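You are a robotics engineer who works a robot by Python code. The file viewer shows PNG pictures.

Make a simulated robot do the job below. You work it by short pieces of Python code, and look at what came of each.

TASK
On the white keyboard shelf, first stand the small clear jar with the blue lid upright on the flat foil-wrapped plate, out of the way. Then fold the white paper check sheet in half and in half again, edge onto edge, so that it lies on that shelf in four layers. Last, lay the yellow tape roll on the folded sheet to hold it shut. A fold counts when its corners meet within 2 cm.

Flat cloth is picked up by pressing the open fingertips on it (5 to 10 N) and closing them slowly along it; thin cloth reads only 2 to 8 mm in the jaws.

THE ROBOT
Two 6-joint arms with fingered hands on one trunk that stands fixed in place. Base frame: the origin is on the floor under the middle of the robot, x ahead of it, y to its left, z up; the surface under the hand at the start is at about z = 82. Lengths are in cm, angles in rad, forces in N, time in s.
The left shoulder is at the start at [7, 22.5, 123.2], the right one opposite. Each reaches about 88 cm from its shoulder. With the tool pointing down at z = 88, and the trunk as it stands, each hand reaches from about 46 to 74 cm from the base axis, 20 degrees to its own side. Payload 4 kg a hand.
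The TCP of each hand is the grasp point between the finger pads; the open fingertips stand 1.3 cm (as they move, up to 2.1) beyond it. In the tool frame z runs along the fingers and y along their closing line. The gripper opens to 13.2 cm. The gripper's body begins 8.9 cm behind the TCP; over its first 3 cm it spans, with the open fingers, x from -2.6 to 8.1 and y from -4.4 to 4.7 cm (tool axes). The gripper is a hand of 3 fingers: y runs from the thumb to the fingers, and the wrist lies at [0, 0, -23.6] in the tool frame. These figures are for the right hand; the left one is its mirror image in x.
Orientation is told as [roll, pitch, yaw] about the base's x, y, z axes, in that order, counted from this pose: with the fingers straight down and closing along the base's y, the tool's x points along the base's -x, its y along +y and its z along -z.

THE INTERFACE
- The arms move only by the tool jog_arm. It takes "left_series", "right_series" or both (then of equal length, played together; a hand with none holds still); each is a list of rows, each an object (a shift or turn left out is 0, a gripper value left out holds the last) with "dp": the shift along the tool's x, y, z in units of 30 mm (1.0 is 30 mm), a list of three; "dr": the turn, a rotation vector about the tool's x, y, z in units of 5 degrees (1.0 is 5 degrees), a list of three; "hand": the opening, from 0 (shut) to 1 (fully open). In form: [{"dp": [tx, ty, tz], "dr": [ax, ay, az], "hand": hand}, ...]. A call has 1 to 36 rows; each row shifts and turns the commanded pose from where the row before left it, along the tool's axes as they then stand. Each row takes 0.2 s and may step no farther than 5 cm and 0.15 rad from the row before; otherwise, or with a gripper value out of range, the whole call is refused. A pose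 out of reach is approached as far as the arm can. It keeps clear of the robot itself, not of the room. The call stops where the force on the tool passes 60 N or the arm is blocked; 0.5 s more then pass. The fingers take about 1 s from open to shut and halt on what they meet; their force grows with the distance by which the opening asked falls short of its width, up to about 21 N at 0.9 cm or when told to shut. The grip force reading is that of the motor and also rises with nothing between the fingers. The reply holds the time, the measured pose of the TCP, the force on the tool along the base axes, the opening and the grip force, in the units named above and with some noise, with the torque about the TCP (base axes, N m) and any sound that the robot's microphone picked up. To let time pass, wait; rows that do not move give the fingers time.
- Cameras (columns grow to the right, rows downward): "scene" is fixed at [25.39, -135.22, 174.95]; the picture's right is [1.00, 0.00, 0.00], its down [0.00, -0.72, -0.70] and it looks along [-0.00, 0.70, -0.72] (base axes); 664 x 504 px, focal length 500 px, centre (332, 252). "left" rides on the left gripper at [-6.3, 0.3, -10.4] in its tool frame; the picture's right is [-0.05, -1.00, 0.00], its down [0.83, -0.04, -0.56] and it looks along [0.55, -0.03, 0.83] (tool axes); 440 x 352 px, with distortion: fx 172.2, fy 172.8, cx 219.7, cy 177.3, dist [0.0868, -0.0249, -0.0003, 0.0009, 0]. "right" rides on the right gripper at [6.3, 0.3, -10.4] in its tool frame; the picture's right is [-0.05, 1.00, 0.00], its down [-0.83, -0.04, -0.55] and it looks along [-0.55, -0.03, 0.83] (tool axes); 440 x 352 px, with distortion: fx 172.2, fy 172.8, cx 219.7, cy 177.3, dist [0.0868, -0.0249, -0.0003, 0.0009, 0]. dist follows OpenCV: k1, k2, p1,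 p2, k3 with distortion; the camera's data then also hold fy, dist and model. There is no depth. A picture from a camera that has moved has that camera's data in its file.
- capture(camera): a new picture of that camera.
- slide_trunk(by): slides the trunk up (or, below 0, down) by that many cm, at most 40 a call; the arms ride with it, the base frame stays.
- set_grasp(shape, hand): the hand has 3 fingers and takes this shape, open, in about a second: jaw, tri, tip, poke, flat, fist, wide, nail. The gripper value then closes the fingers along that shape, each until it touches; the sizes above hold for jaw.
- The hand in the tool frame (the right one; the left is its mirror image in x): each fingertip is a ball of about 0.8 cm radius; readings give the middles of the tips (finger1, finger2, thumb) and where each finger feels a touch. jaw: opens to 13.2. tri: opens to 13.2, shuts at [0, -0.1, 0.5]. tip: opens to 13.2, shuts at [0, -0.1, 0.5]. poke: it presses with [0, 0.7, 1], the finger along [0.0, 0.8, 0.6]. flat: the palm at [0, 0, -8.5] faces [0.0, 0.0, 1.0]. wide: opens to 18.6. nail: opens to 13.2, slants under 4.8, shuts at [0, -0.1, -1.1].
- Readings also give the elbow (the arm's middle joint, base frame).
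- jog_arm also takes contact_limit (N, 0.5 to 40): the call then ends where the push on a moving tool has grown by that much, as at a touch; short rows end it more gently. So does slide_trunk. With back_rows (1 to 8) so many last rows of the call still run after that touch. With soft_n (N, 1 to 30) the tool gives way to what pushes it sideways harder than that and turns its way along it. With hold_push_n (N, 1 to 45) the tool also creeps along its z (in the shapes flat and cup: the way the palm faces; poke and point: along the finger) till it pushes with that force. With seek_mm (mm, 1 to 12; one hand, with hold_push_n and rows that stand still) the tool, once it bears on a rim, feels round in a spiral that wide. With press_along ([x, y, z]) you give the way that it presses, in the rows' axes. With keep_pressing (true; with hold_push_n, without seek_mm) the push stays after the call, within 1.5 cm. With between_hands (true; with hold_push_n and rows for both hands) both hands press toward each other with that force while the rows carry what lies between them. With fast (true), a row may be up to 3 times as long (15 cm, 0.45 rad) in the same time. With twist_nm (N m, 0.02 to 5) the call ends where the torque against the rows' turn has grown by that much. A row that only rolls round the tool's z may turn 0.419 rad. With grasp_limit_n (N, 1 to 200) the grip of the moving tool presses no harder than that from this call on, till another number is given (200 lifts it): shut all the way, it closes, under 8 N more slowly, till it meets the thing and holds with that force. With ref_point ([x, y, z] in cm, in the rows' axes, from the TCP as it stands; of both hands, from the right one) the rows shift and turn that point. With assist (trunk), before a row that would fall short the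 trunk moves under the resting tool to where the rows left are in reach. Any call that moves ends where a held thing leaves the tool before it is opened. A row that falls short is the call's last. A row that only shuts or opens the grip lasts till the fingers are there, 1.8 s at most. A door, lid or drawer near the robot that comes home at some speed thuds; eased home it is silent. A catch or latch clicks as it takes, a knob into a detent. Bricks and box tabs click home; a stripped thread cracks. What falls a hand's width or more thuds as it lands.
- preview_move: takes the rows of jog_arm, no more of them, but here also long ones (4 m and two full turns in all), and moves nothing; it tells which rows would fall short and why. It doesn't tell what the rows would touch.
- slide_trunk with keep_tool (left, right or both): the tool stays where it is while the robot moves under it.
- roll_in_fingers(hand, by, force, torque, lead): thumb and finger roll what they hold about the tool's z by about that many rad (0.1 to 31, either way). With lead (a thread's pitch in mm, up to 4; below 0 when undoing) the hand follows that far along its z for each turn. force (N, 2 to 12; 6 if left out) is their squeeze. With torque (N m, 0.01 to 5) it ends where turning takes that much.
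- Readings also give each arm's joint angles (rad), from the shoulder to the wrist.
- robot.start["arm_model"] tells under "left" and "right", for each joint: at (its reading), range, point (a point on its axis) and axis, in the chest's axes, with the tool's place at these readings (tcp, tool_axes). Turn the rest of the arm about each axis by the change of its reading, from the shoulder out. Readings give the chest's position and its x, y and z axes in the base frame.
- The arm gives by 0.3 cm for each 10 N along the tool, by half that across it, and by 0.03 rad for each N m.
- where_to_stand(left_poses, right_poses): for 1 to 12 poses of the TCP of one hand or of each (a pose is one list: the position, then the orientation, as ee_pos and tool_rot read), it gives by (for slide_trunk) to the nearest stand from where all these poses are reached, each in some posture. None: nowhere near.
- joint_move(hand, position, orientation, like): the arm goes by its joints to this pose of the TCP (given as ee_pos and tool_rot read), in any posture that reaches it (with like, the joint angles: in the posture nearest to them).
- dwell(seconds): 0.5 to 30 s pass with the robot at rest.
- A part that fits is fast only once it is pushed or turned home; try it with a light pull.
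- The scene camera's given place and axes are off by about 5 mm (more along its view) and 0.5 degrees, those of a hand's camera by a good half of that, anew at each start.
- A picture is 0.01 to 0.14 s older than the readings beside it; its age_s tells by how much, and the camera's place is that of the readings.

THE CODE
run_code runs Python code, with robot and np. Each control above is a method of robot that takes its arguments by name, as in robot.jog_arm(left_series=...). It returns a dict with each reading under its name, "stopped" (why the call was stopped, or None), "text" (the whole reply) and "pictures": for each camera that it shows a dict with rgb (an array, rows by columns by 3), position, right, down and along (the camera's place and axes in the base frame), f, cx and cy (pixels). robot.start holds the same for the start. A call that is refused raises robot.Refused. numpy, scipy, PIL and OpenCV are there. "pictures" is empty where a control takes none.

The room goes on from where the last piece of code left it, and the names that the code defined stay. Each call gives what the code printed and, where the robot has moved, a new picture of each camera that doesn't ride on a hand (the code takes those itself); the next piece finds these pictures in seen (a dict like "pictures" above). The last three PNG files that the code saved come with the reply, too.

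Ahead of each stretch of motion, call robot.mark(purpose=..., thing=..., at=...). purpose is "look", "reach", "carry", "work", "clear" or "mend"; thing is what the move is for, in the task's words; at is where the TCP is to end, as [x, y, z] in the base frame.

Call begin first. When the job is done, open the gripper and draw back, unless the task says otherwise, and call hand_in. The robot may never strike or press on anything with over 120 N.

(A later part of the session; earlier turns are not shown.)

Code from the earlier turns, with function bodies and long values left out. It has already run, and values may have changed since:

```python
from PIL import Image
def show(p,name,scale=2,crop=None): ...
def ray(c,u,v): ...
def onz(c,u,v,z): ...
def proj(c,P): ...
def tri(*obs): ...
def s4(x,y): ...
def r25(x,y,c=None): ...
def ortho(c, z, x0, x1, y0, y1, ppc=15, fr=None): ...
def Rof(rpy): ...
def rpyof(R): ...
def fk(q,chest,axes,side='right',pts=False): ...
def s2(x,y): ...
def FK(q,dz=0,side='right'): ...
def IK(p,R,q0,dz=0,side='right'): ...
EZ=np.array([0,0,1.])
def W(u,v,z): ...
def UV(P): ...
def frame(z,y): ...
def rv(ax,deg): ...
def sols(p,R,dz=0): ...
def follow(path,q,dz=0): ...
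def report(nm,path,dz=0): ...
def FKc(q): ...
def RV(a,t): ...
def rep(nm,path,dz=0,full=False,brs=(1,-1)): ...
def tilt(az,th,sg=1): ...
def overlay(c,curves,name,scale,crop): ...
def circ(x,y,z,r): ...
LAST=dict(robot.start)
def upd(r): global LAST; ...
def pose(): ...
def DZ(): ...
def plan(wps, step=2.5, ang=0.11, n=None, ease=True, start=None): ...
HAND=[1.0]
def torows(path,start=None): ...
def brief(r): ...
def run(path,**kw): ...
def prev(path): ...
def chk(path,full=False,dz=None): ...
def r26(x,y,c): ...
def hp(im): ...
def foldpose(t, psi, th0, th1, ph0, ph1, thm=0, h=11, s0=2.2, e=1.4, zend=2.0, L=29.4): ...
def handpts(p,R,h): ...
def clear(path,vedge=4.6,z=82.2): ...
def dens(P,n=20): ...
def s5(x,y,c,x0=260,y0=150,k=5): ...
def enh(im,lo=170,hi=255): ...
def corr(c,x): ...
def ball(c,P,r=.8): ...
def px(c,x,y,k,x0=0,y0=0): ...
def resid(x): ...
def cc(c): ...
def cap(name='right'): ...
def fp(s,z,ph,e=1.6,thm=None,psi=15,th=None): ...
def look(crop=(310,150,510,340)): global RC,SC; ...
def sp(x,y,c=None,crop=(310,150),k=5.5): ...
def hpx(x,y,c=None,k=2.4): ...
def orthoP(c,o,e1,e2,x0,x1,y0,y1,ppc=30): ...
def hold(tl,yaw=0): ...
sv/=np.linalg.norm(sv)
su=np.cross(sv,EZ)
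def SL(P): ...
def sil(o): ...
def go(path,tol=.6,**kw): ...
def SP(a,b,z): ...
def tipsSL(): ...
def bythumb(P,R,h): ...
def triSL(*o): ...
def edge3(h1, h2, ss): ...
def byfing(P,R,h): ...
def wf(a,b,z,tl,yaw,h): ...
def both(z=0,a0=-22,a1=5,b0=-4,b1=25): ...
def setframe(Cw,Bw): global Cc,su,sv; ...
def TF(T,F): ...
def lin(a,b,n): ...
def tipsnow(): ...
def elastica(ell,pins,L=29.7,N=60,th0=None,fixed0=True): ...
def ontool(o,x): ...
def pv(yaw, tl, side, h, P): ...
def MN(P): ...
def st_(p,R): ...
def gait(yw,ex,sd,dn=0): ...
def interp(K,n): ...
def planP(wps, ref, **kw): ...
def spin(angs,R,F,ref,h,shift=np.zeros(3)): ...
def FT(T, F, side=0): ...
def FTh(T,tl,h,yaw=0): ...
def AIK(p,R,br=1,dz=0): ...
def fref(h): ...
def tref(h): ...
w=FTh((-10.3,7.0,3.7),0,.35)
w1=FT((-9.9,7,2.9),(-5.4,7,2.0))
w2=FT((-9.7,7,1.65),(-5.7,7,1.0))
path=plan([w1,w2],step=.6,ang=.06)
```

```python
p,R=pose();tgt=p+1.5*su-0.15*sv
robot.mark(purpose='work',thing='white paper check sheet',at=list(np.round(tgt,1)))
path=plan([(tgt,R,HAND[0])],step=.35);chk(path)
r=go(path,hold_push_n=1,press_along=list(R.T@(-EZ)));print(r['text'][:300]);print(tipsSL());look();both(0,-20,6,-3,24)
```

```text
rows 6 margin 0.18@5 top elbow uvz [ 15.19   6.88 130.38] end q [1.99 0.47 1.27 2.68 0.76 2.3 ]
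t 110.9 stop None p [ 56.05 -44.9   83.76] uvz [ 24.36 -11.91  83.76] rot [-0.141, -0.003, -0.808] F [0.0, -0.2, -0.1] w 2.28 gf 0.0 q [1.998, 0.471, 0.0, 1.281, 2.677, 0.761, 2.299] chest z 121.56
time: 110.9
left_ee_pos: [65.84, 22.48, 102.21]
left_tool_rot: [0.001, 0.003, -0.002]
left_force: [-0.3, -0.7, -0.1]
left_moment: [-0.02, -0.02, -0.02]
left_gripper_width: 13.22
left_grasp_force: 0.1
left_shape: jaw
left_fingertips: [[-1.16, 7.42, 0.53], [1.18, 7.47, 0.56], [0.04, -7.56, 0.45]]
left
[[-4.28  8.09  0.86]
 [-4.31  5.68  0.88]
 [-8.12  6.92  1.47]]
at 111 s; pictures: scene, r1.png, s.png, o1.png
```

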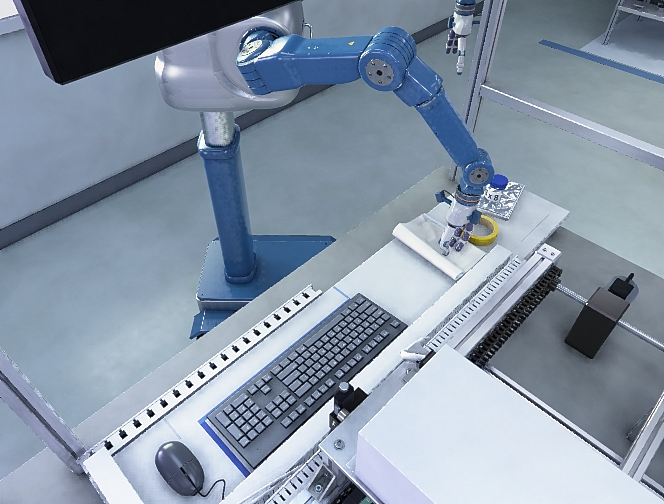

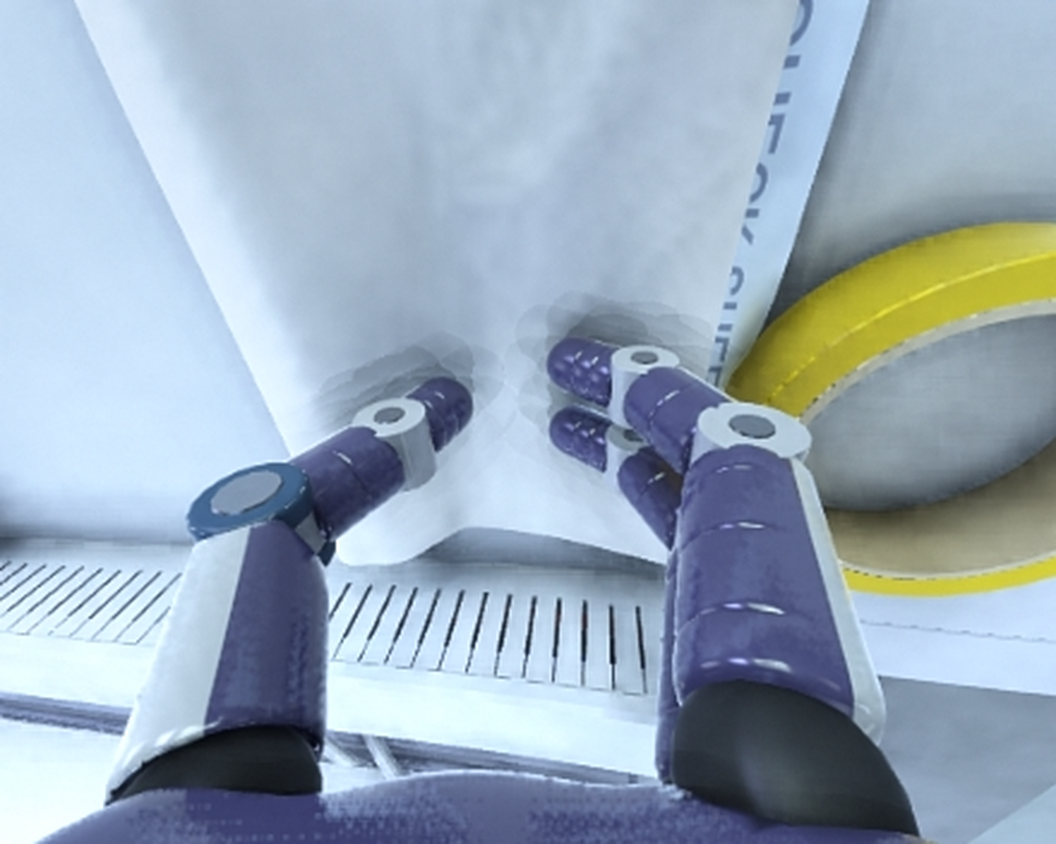

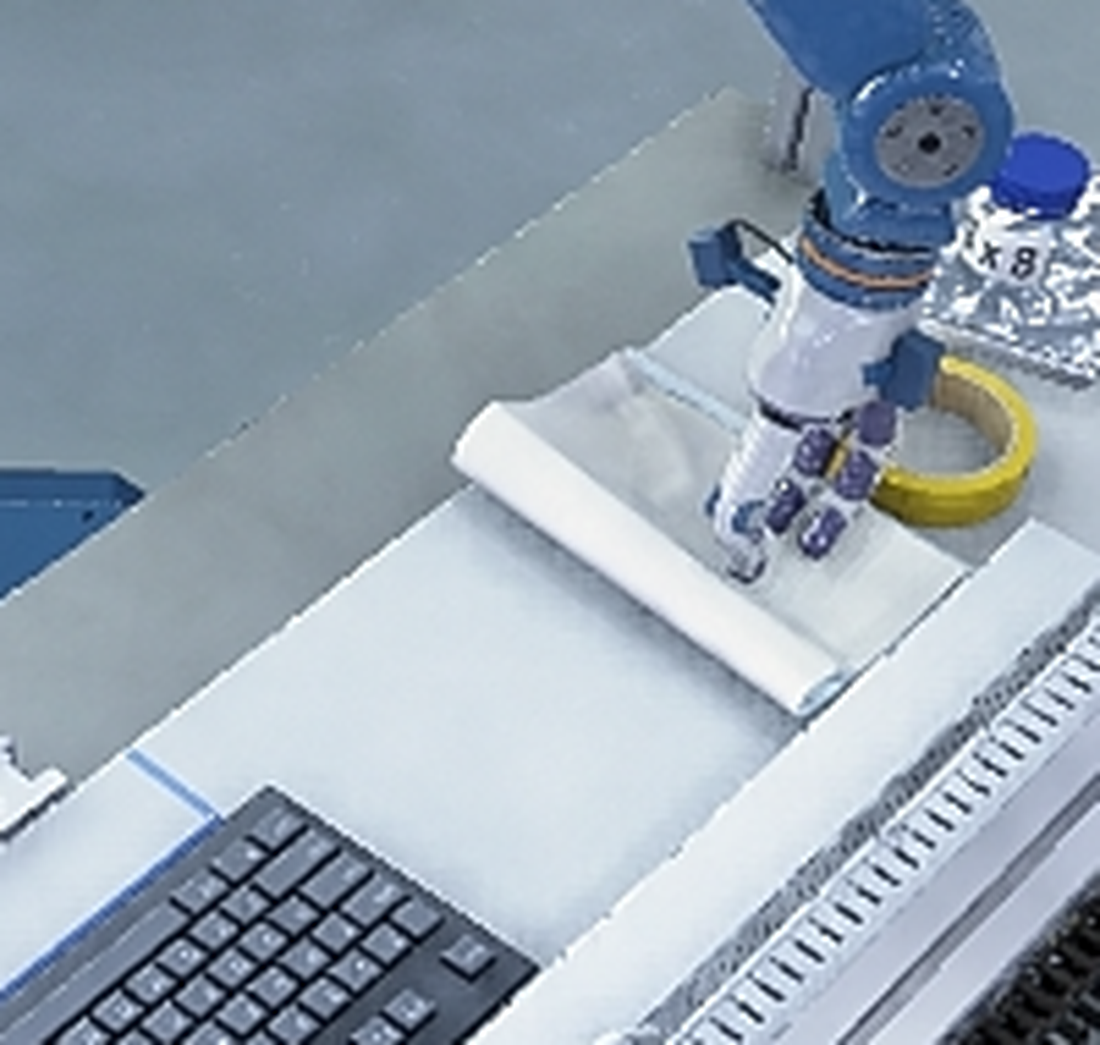

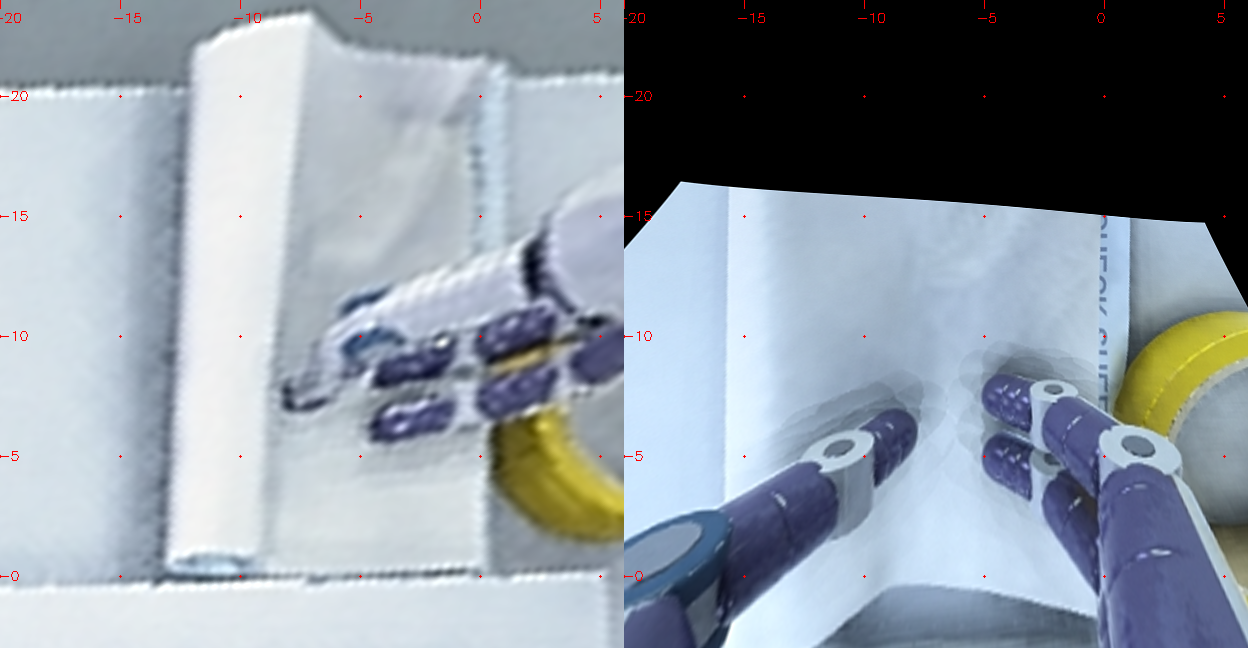

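```python
ims=[robot.capture(camera='scene')['pictures']['scene']['rgb'].astype(float) for i in range(6)]
m=np.mean(ims,0)
def crop(m,box,k,name,lo=90,hi=245):
    im=np.clip((m[box[1]:box[3],box[0]:box[2]]-lo)/(hi-lo)*255,0,255).astype(np.uint8)
    Image.fromarray(im).resize(((box[2]-box[0])*k,(box[3]-box[1])*k),Image.BICUBIC).save(name)
crop(m,(385,200,505,295),10,'s.png')
ims=[robot.capture(camera='right')['pictures']['right']['rgb'].astype(float) for i in range(4)]
crop(np.mean(ims,0),(200,0,400,260),4,'r1.png',60,245)
```

```text
at 111 s; pictures: s.png, r1.png
```

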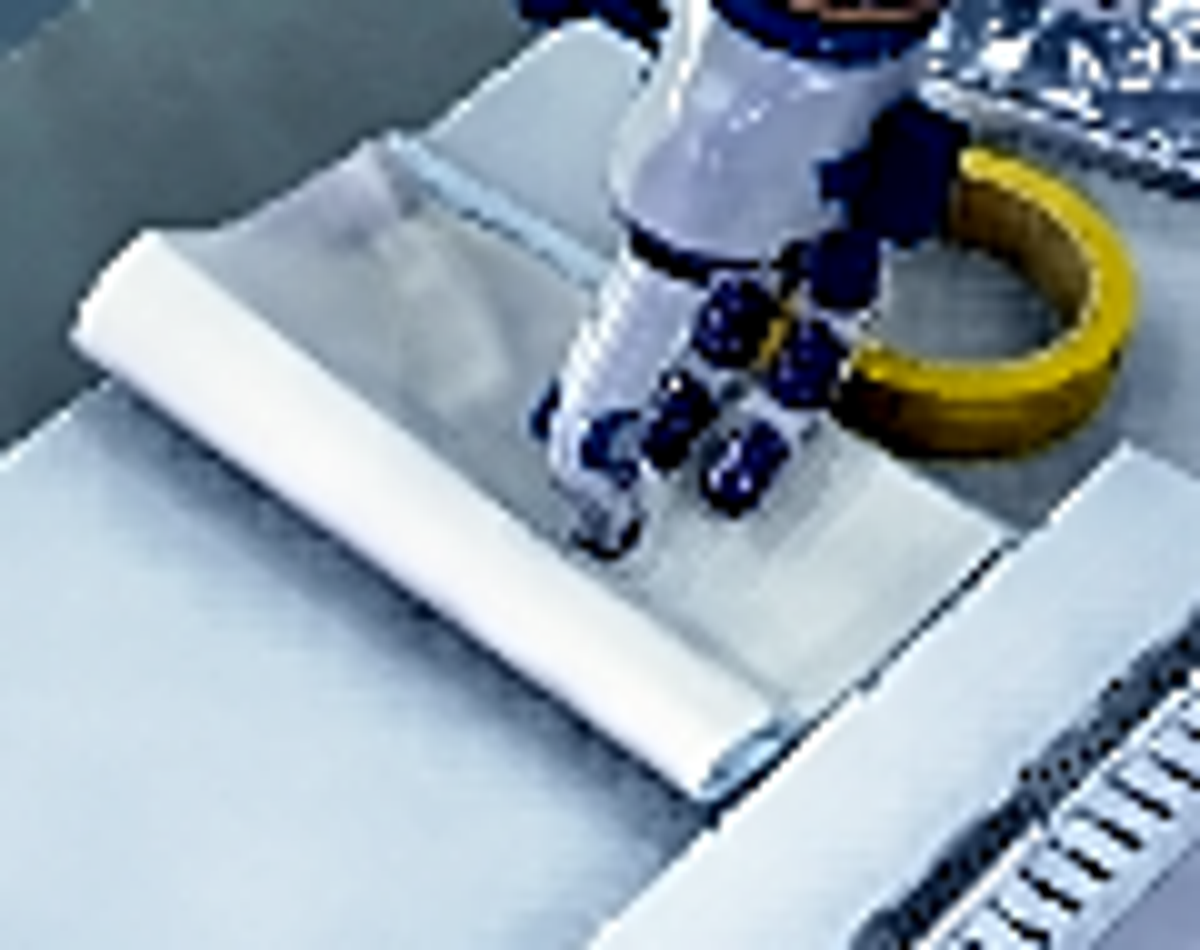

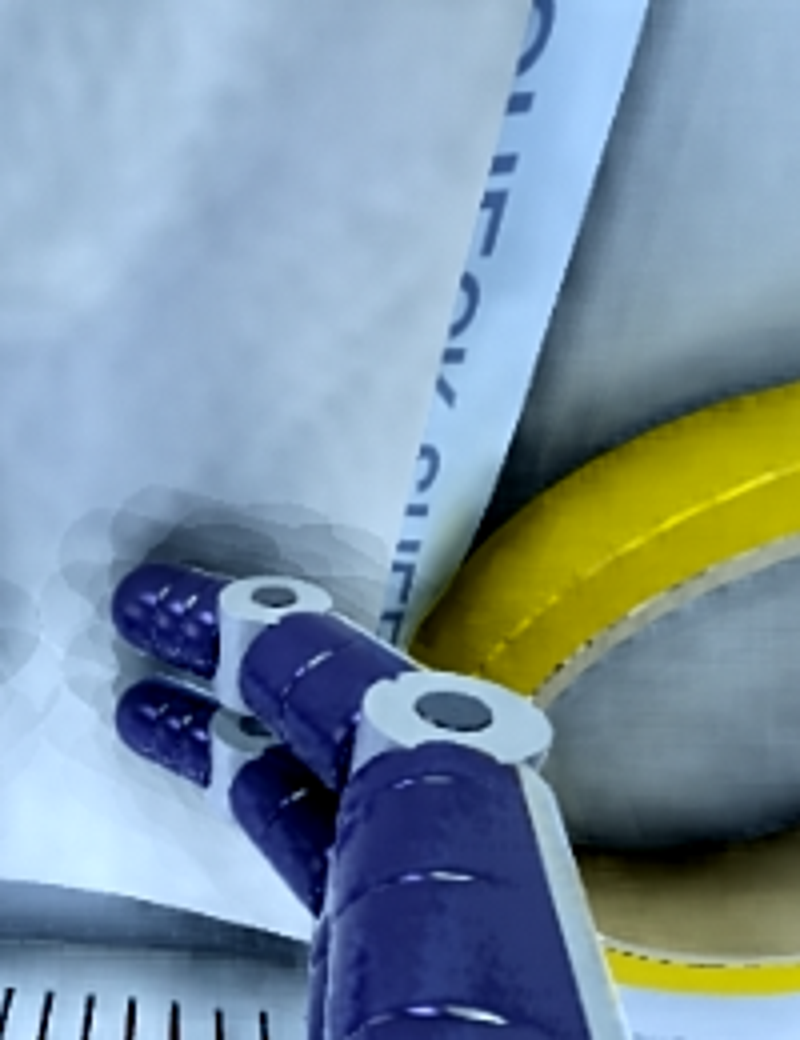

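```python
p,R=pose();tgt=p+0.6*su+0.22*EZ
robot.mark(purpose='work',thing='white paper check sheet',at=list(np.round(tgt,1)))
path=plan([(p+.1*su+.2*EZ,R,HAND[0]),(tgt,R,HAND[0])],step=.25);chk(path)
r=go(path);print(tipsSL());look();both(0,-20,6,-3,24)
```

```text
rows 4 margin 0.17@3 top elbow uvz [ 16.42   7.18 130.18] end q [1.99 0.46 1.27 2.69 0.77 2.3 ]
t 112.1 stop None p [ 56.66 -44.57  83.96] uvz [ 25.02 -12.11  83.96] rot [-0.141, -0.005, -0.808] F [-0.7, 0.3, -0.1] w 2.29 gf 0.0 q [1.991, 0.457, 0.0, 1.262, 2.697, 0.773, 2.293] chest z 121.56
[[-3.53  7.97  1.05]
 [-3.46  5.54  1.  ]
 [-7.45  6.73  1.67]]
at 112 s; pictures: scene, r1.png, s.png, o1.png
```

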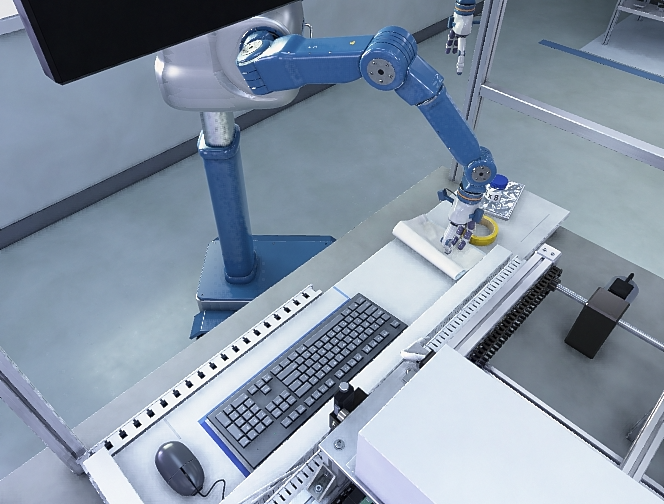

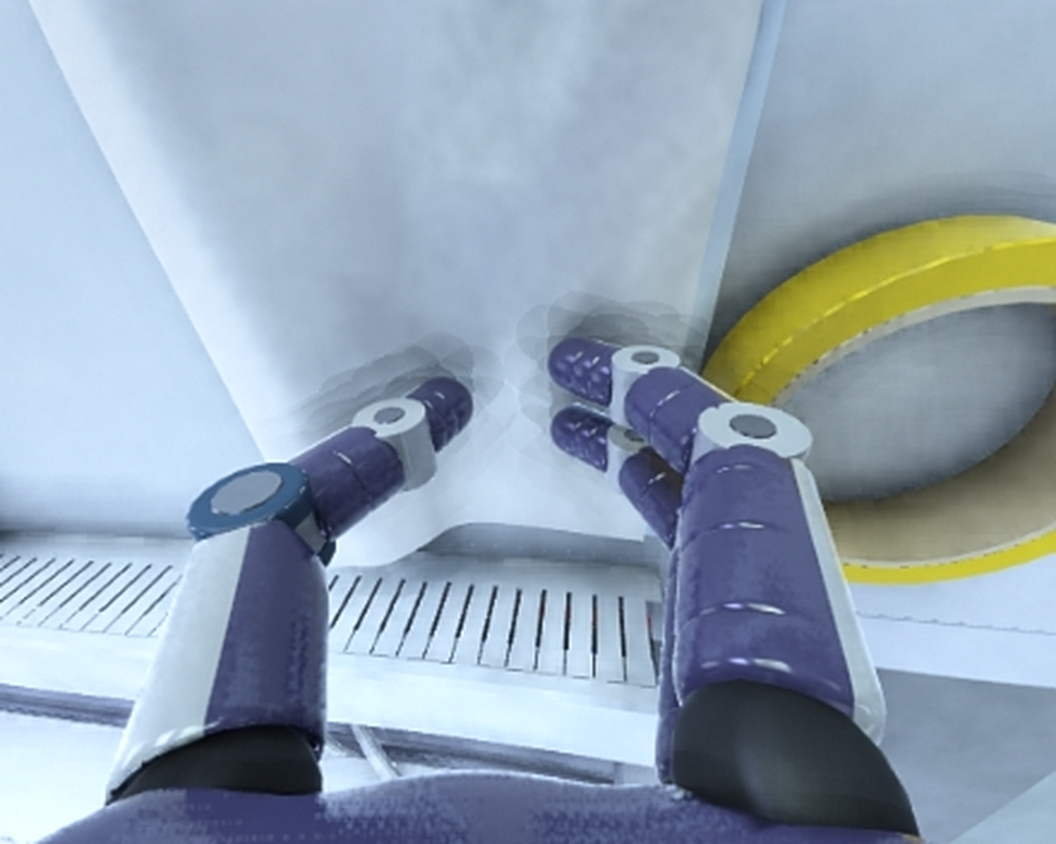

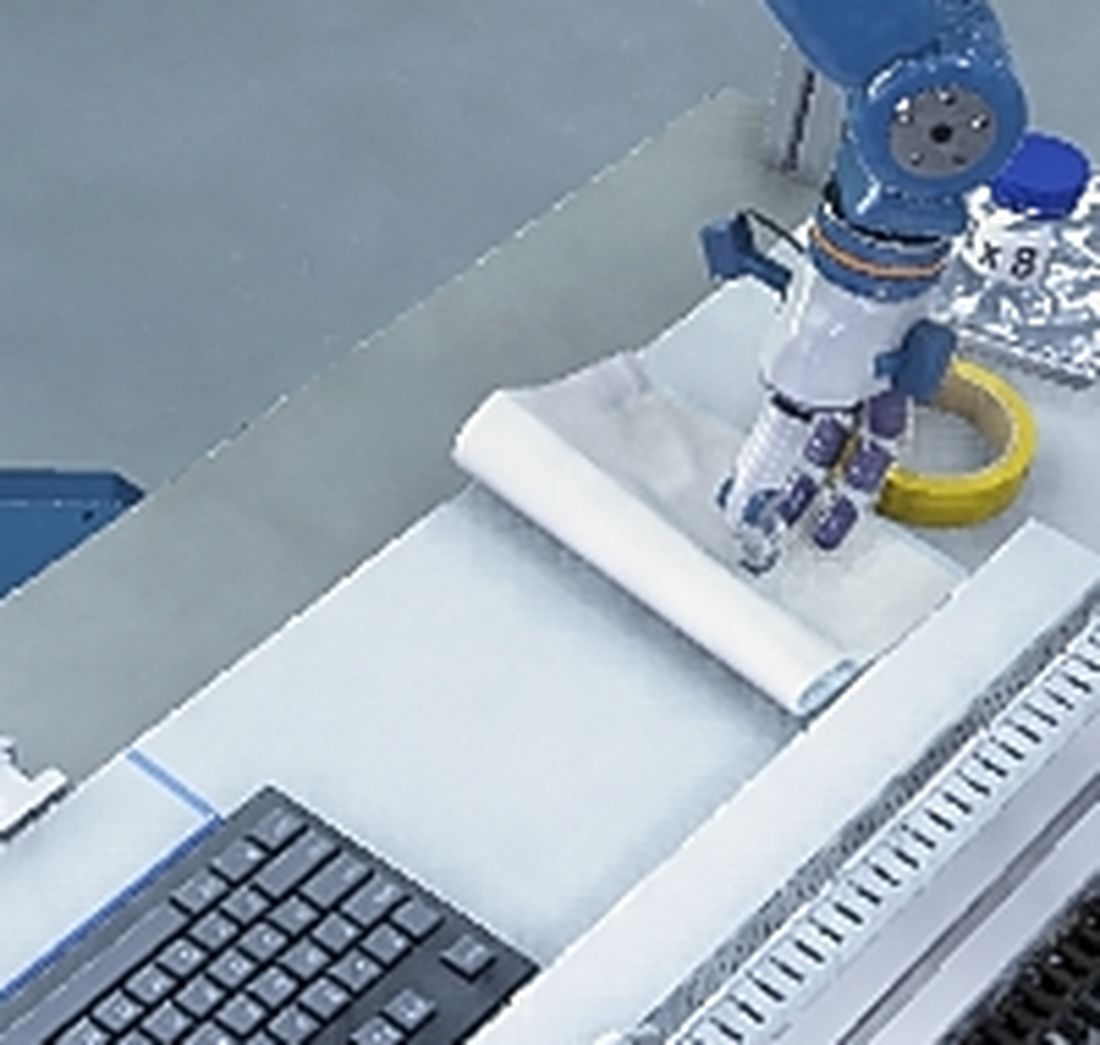

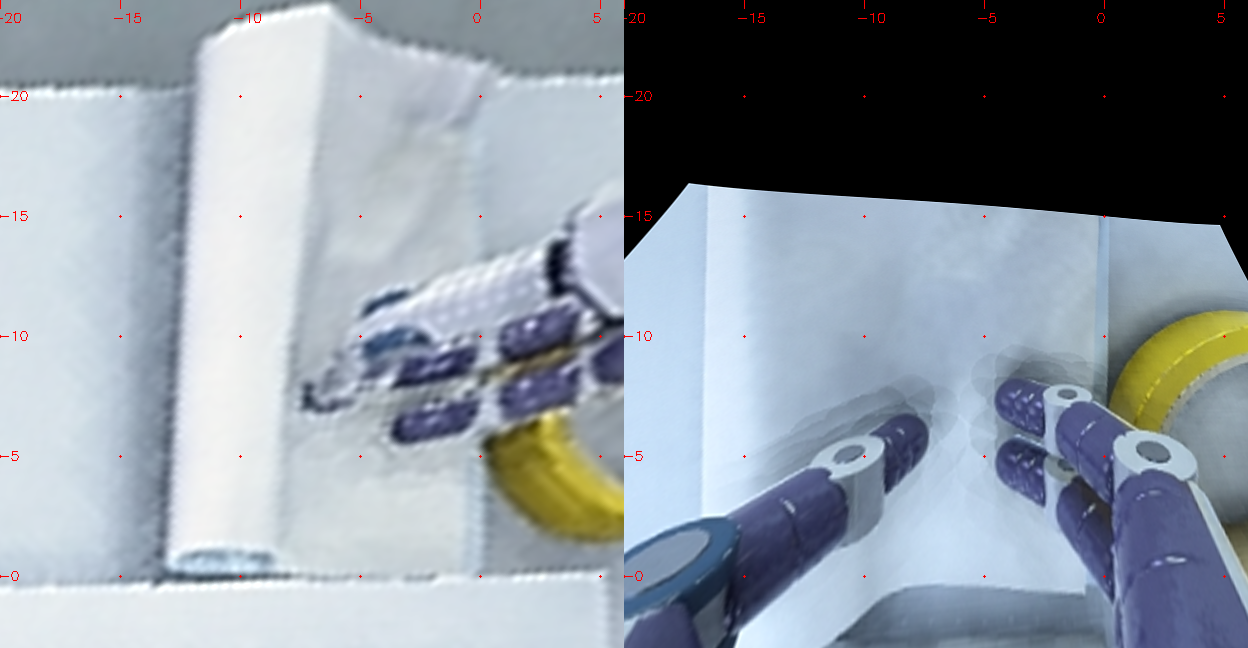

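```python
F0=(-3.55,6.75,0.78)
pa=plan([FT((-7.45,6.73,1.42),F0)],n=2,ease=False)
pa=[(p,R,HAND[0]) for p,R,h in pa];pa+= [pa[-1]]*2
Ts=np.linspace(-7.45,-14.6,11)[1:];Zs=[1.25,1.1,1.0,1.0,1.0,1.0,1.0,1.0,1.0,.95]
pb=[FT((a,6.73,z),F0) for a,z in zip(Ts,Zs)]
path=pa+pb+[pb[-1]]
chk(path);print(pb[-1][2])
robot.mark(purpose='work',thing='white paper check sheet',at=list(np.round(path[-1][0],1)))
p,R=pose()
r=go(path,hold_push_n=5);print(r['text'][300:]);print(tipsSL());look();both(0,-20,6,-3,24)
```

```text
rows 15 margin 0.13@5 top elbow uvz [ 10.75   6.2  130.91] end q [2.08 0.64 1.39 2.65 0.65 2.2 ]
0.7069186145704335
t 115.6 stop None p [ 54.01 -47.17  83.49] uvz [ 21.31 -12.08  83.49] rot [0.0, -0.001, -0.807] F [-0.3, -0.3, 7.0] w 9.51 gf 11.5 q [2.075, 0.642, 0.0, 1.386, 2.655, 0.642, 2.192] chest z 121.61
nt angles: [2.244, 0.0, 0.0, 1.162, 0.0, -1.066, 1.571]
left_elbow: [34.01, 22.22, 139.84]
right_ee_pos: [54.01, -47.17, 83.49]
right_tool_rot: [0.0, -0.001, -0.807]
right_force: [-0.3, -0.3, 7.0]
right_moment: [-0.03, 0.01, -0.01]
right_gripper_width: 9.51
right_grasp_force: 11.5
right_shape: jaw
right_fingertips: [[1.17, 5.23, 0.6], [-1.16, 4.99, 0.58], [-0.04, -4.71, 0.46]]
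right_joint angles: [2.075, 0.642, 0.0, 1.386, 2.655, 0.642, 2.192]
right_elbow: [31.16, -41.73, 131.59]
right joints allow a turn about the tool's z of: [0.873, -5.061]
trunk travel left (down, up): [-74.9, 9.1]
chest position: [2.21, 0.14, 121.61]
chest axes: [[0.9998, 0.0, -0.0179], [0.0, 1.0, -0.0009], [0.0179, 0.0009, 0.9998]]
[[ -3.92   7.87   0.74]
 [ -4.16   5.54   0.76]
 [-13.86   6.65   0.88]]
at 116 s; pictures: scene, r1.png, s.png, o1.png
```

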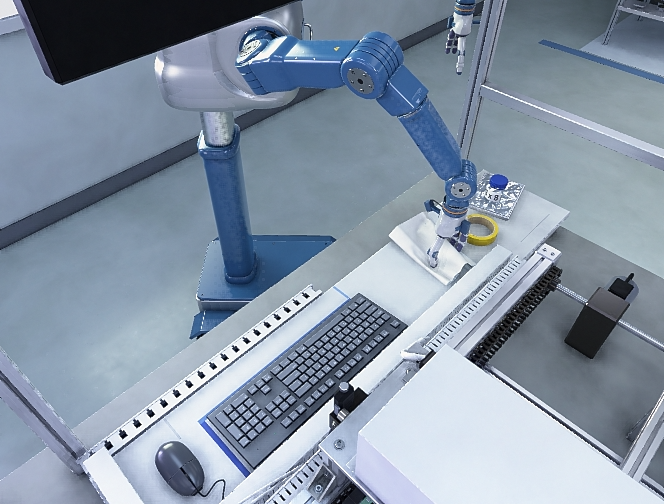

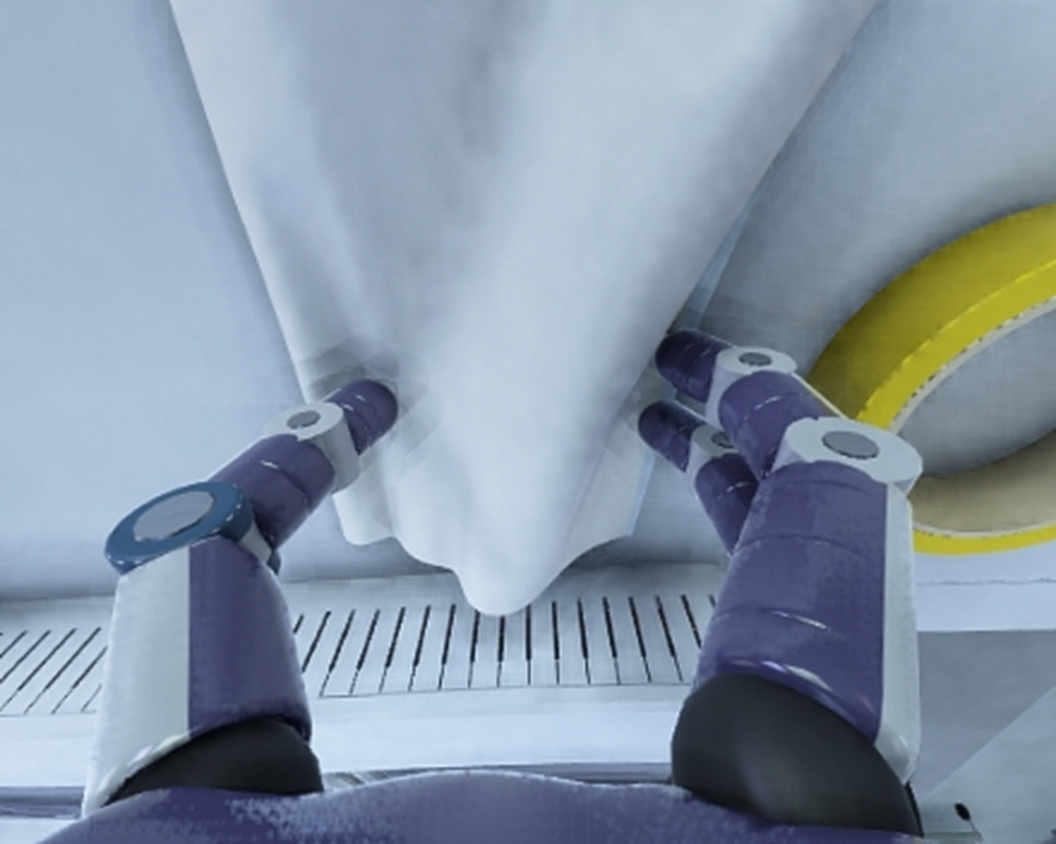

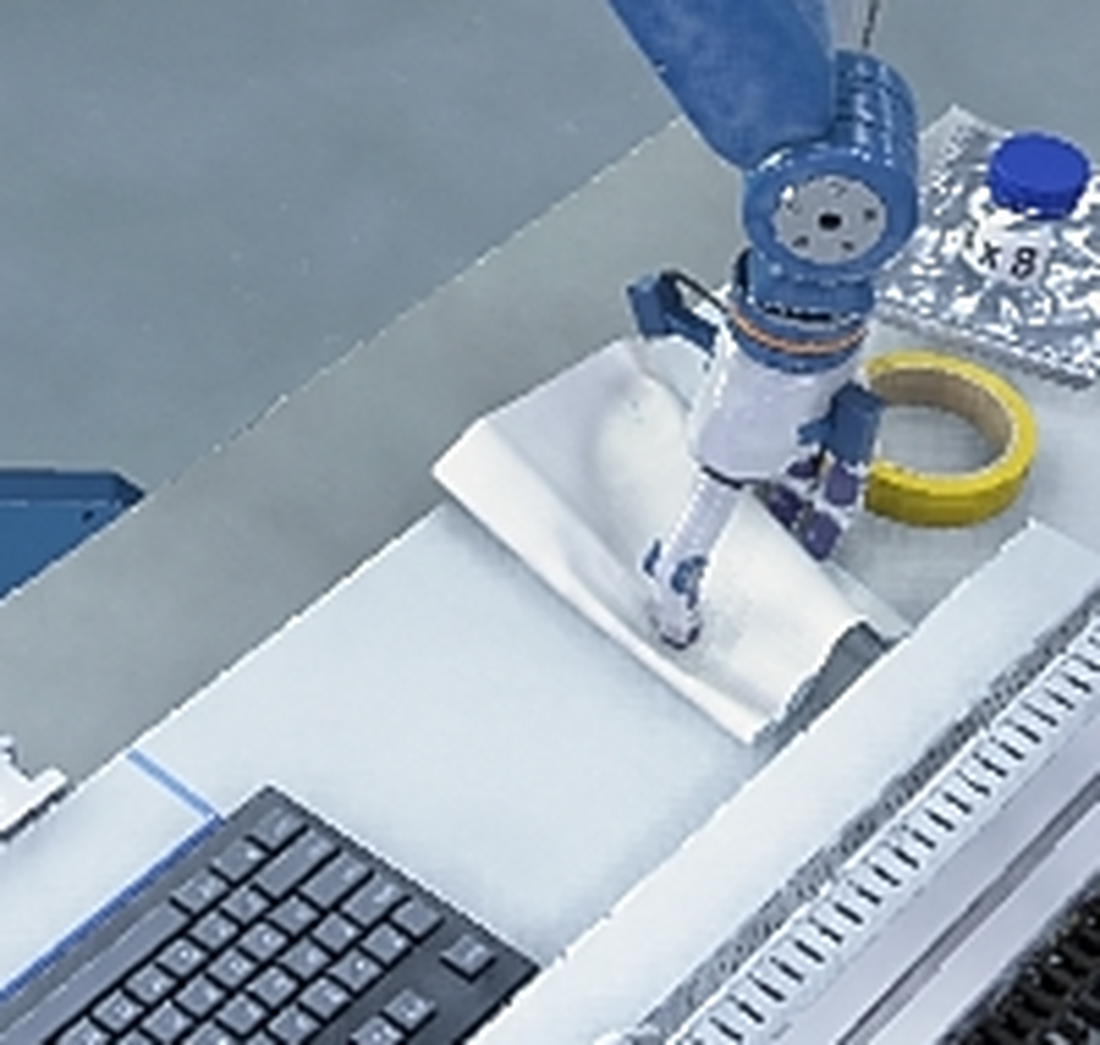

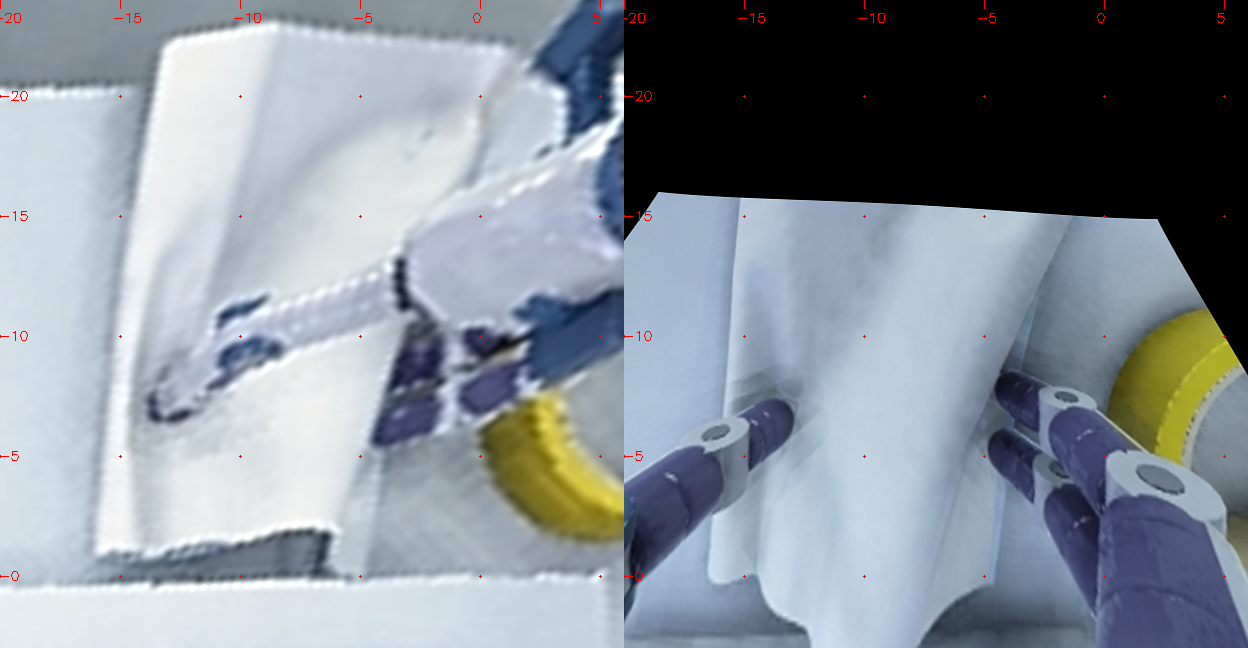

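```python
p,R=pose();T=p+R@np.array(LAST['right_fingertips'][2])
def rock(P,axis,deg,n,d=np.zeros(3),h=None):
    p,R=pose();o=[]
    for k in range(1,n+1):
        Q=rv(axis,deg*k/n);o.append((P+Q@(p-P)+d*k/n,Q@R,HAND[0] if h is None else h))
    return o
path=rock(T,sv,-8,4,d=.05*EZ);path+=[path[-1]]
print(SL(path[-1][0]+path[-1][1]@np.array(LAST['right_fingertips'][0])));chk(path)
robot.mark(purpose='mend',thing='white paper check sheet',at=list(np.round(path[-1][0],1)))
r=go(path,hold_push_n=3);print(r['right_fingertips']);print(tipsSL());look();both(0,-20,6,-3,24)
```

```text
[-4.    7.87  2.17]
rows 5 margin 0.16@3 top elbow uvz [  6.64   6.11 131.31] end q [2.15 0.76 1.44 2.7  0.58 2.07]
t 117.3 stop None p [ 53.91 -47.19  83.84] uvz [ 21.23 -12.02  83.84] rot [0.128, 0.0, -0.802] F [-0.3, 0.7, 5.3] w 6.79 gf 0.5 q [2.133, 0.745, 0.0, 1.433, 2.709, 0.579, 2.068] chest z 121.46
[[1.18, 4.53, 0.51], [-1.19, 4.33, 0.61], [-0.02, -4.13, 0.33]]
[[ -4.69   7.96   1.76]
 [ -4.86   5.59   1.64]
 [-13.29   6.71   0.84]]
at 117 s; pictures: scene, r1.png, s.png, o1.png
```

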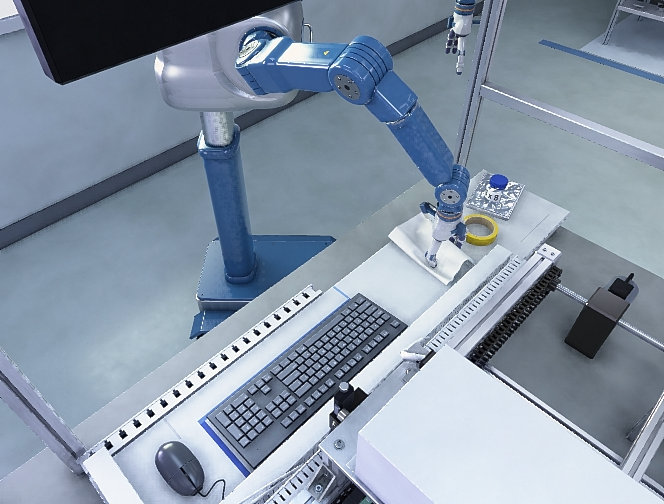

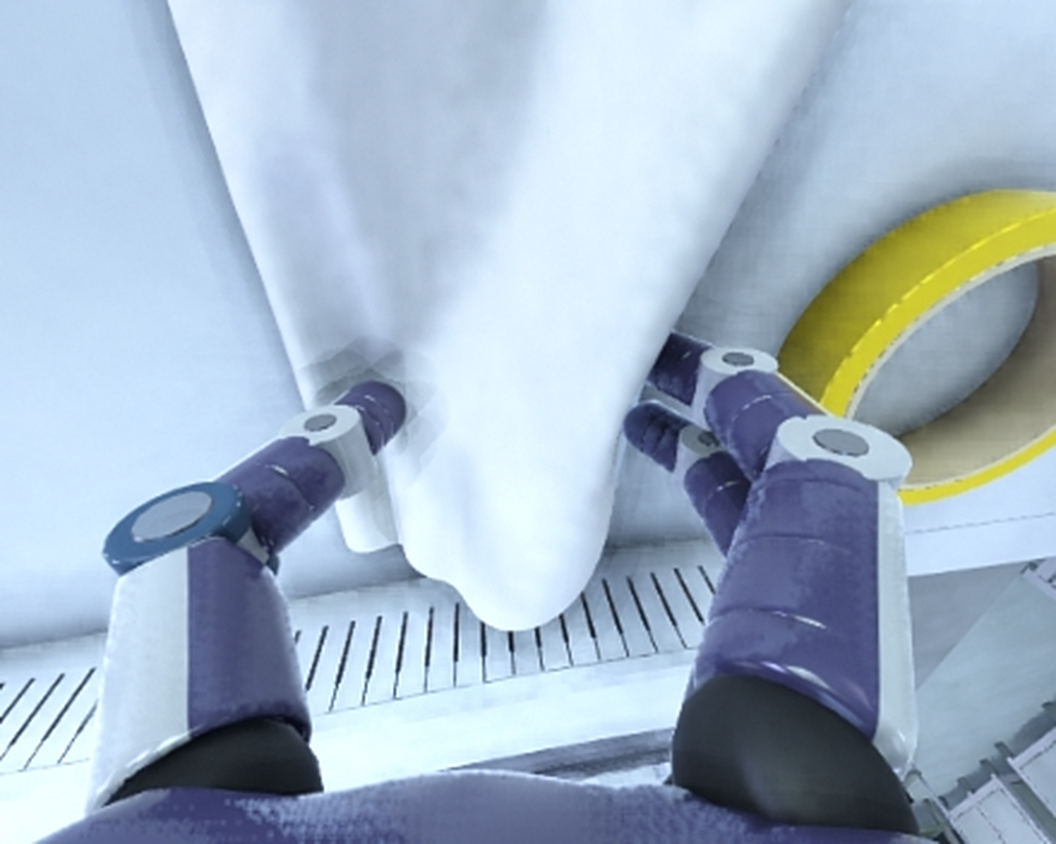

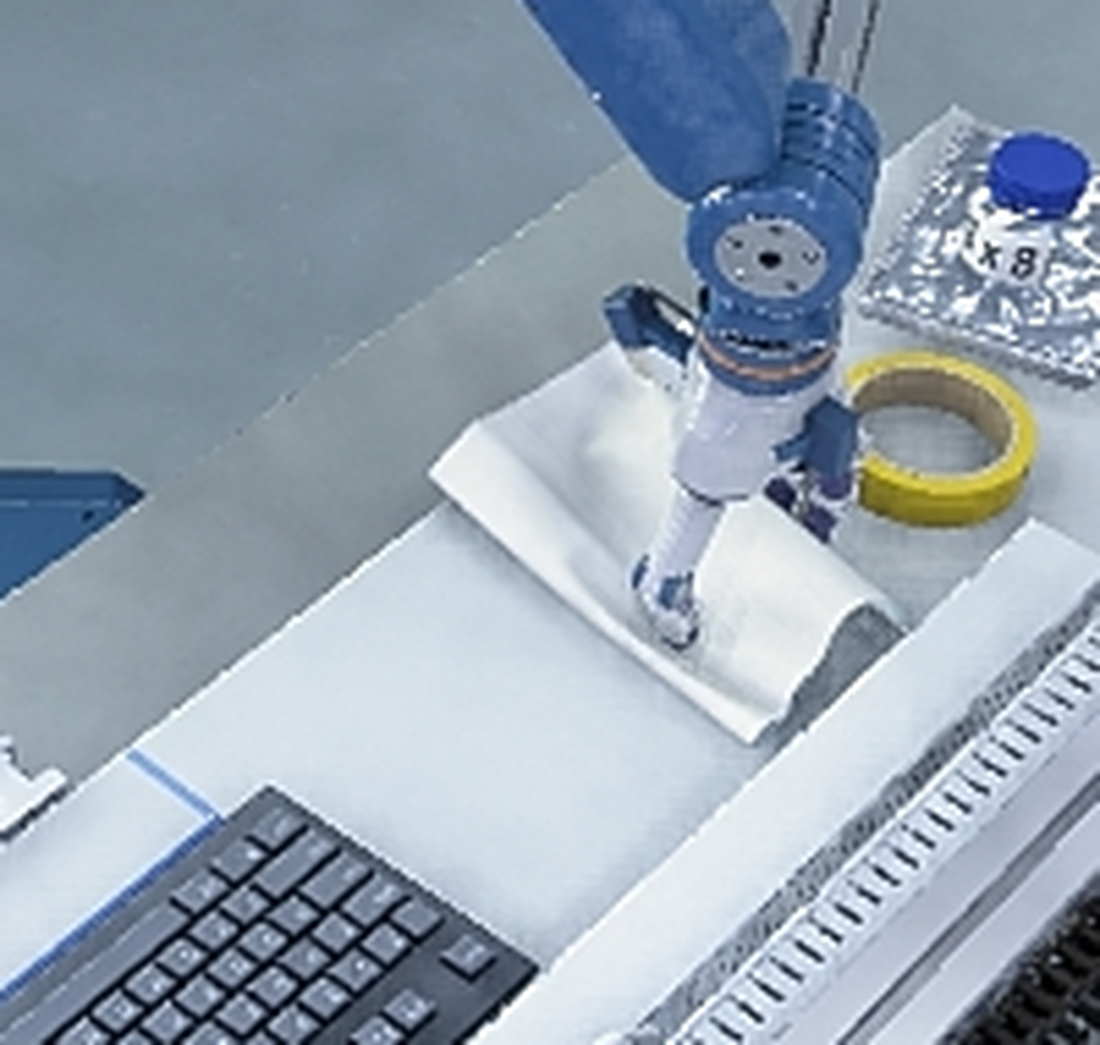

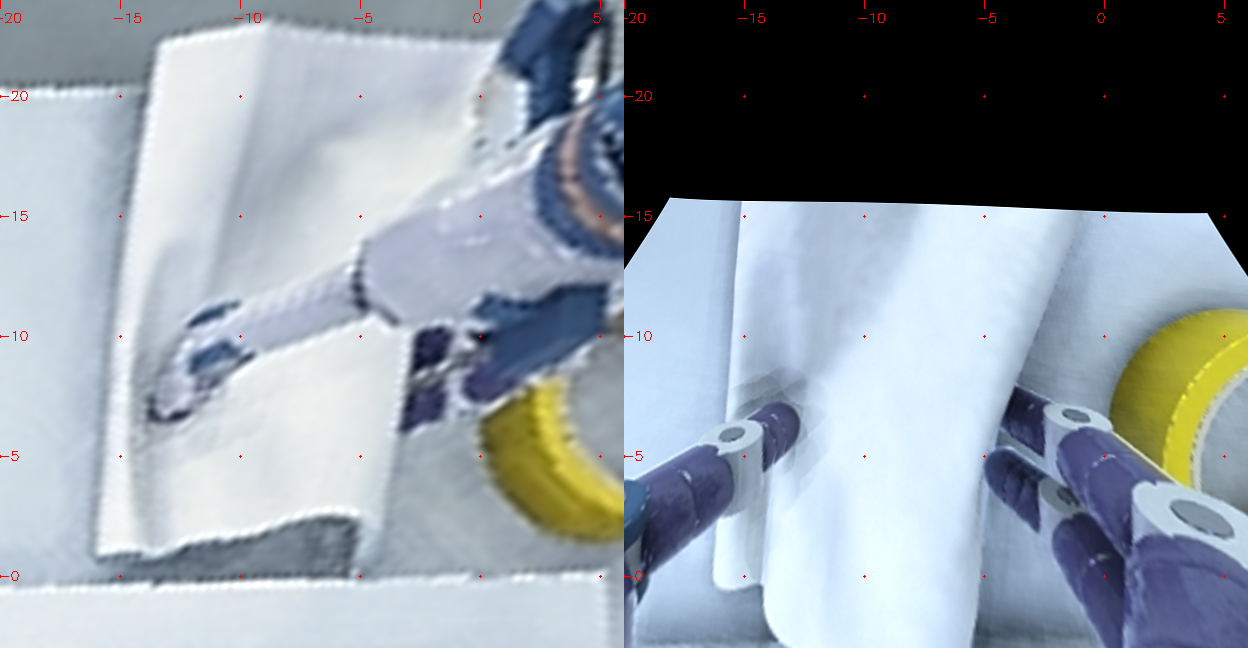

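```python
print(HAND);print(r['text'][330:]);r=upd(robot.dwell(seconds=.5));print(r['text'][330:])
```

```text
[np.float64(0.7069186145704335)]
 1.162, 0.0, -1.066, 1.571]
left_elbow: [34.01, 22.22, 139.84]
right_ee_pos: [53.91, -47.19, 83.84]
right_tool_rot: [0.128, 0.0, -0.802]
right_force: [-0.3, 0.7, 5.3]
right_moment: [-0.15, 0.15, -0.06]
right_gripper_width: 6.79
right_grasp_force: 0.5
right_shape: jaw
right_fingertips: [[1.18, 4.53, 0.51], [-1.19, 4.33, 0.61], [-0.02, -4.13, 0.33]]
right_joint angles: [2.133, 0.745, 0.0, 1.433, 2.709, 0.579, 2.068]
right_elbow: [29.05, -44.65, 131.78]
right joints allow a turn about the tool's z of: [0.873, -4.887]
trunk travel left (down, up): [-74.9, 9.1]
chest position: [2.21, 0.07, 121.46]
chest axes: [[0.9998, 0.0, -0.0182], [0.0, 1.0, -0.0004], [0.0182, 0.0004, 0.9998]]
eft_joint angles: [2.244, 0.0, 0.0, 1.162, 0.0, -1.066, 1.571]
left_elbow: [34.01, 22.22, 139.84]
right_ee_pos: [53.92, -47.18, 83.83]
right_tool_rot: [0.126, 0.002, -0.802]
right_force: [-0.9, -0.2, 6.1]
right_mean force: [-0.98, 0.12, 5.85]
right_moment: [-0.23, 0.19, -0.04]
right_gripper_width: 6.79
right_grasp_force: 0.7
right_shape: jaw
right_fingertips: [[1.18, 4.53, 0.51], [-1.19, 4.33, 0.61], [-0.02, -4.13, 0.33]]
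right_joint angles: [2.131, 0.744, 0.0, 1.433, 2.709, 0.581, 2.068]
right_elbow: [29.05, -44.65, 131.78]
trunk travel left (down, up): [-74.9, 9.1]
chest position: [2.23, 0.09, 121.45]
chest axes: [[0.9998, 0.0, -0.0184], [0.0, 1.0, -0.0005], [0.0184, 0.0005, 0.9998]]
at 118 s; pictures: scene
```

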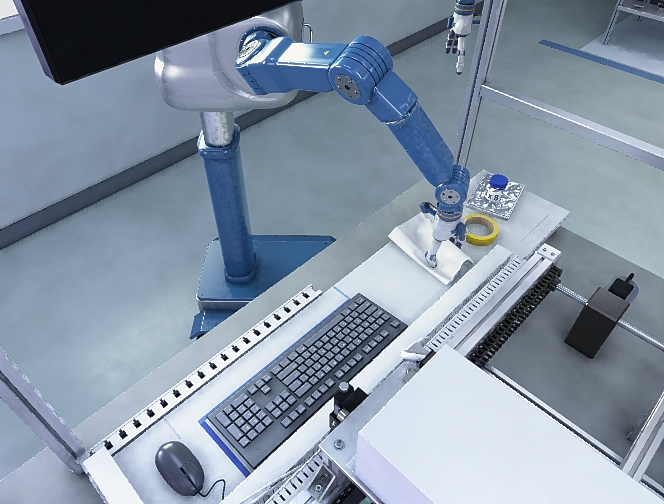

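```python
w1=FTh((-14.6,6.7,1.8),-9,.77);w2=FTh((-14.2,6.7,3.0),-11,.77,12)
path=plan([w1,w2],step=.9,ang=.09);path=[(p,R,.77) for p,R,h in path];chk(path)
print([np.round(SL(p+R@fref(.77)),1) for p,R,h in path])
robot.mark(purpose='mend',thing='white paper check sheet',at=list(np.round(path[-1][0],1)))
r=go(path);print(r['right_fingertips']);print(tipsSL());look();both(0,-20,6,-3,24)
```

```text
rows 6 margin 0.16@0 top elbow uvz [  4.71   6.69 132.56] end q [2.24 0.8  1.49 2.69 0.63 1.86]
[array([-3.2,  6.7,  2.3]), array([-3. ,  6.6,  3.1]), array([-2.8,  6.9,  3.8]), array([-2.7,  7.7,  4.4]), array([-2.7,  8.7,  5. ]), array([-2.8,  9.1,  5.2])]
t 119.4 stop None p [ 53.75 -45.73  86.58] uvz [ 22.15 -10.88  86.58] rot [0.204, -0.003, -0.601] F [0.1, 0.1, 0.2] w 10.17 gf 0.0 q [2.236, 0.803, 0.0, 1.494, 2.71, 0.62, 1.847] chest z 121.64
[[1.2, 5.77, 0.55], [-1.15, 5.93, 0.58], [0.02, -6.04, 0.47]]
[[ -2.95  10.28   5.06]
 [ -2.31   8.01   5.07]
 [-14.04   6.74   2.75]]
at 119 s; pictures: scene, r1.png, s.png, o1.png
```

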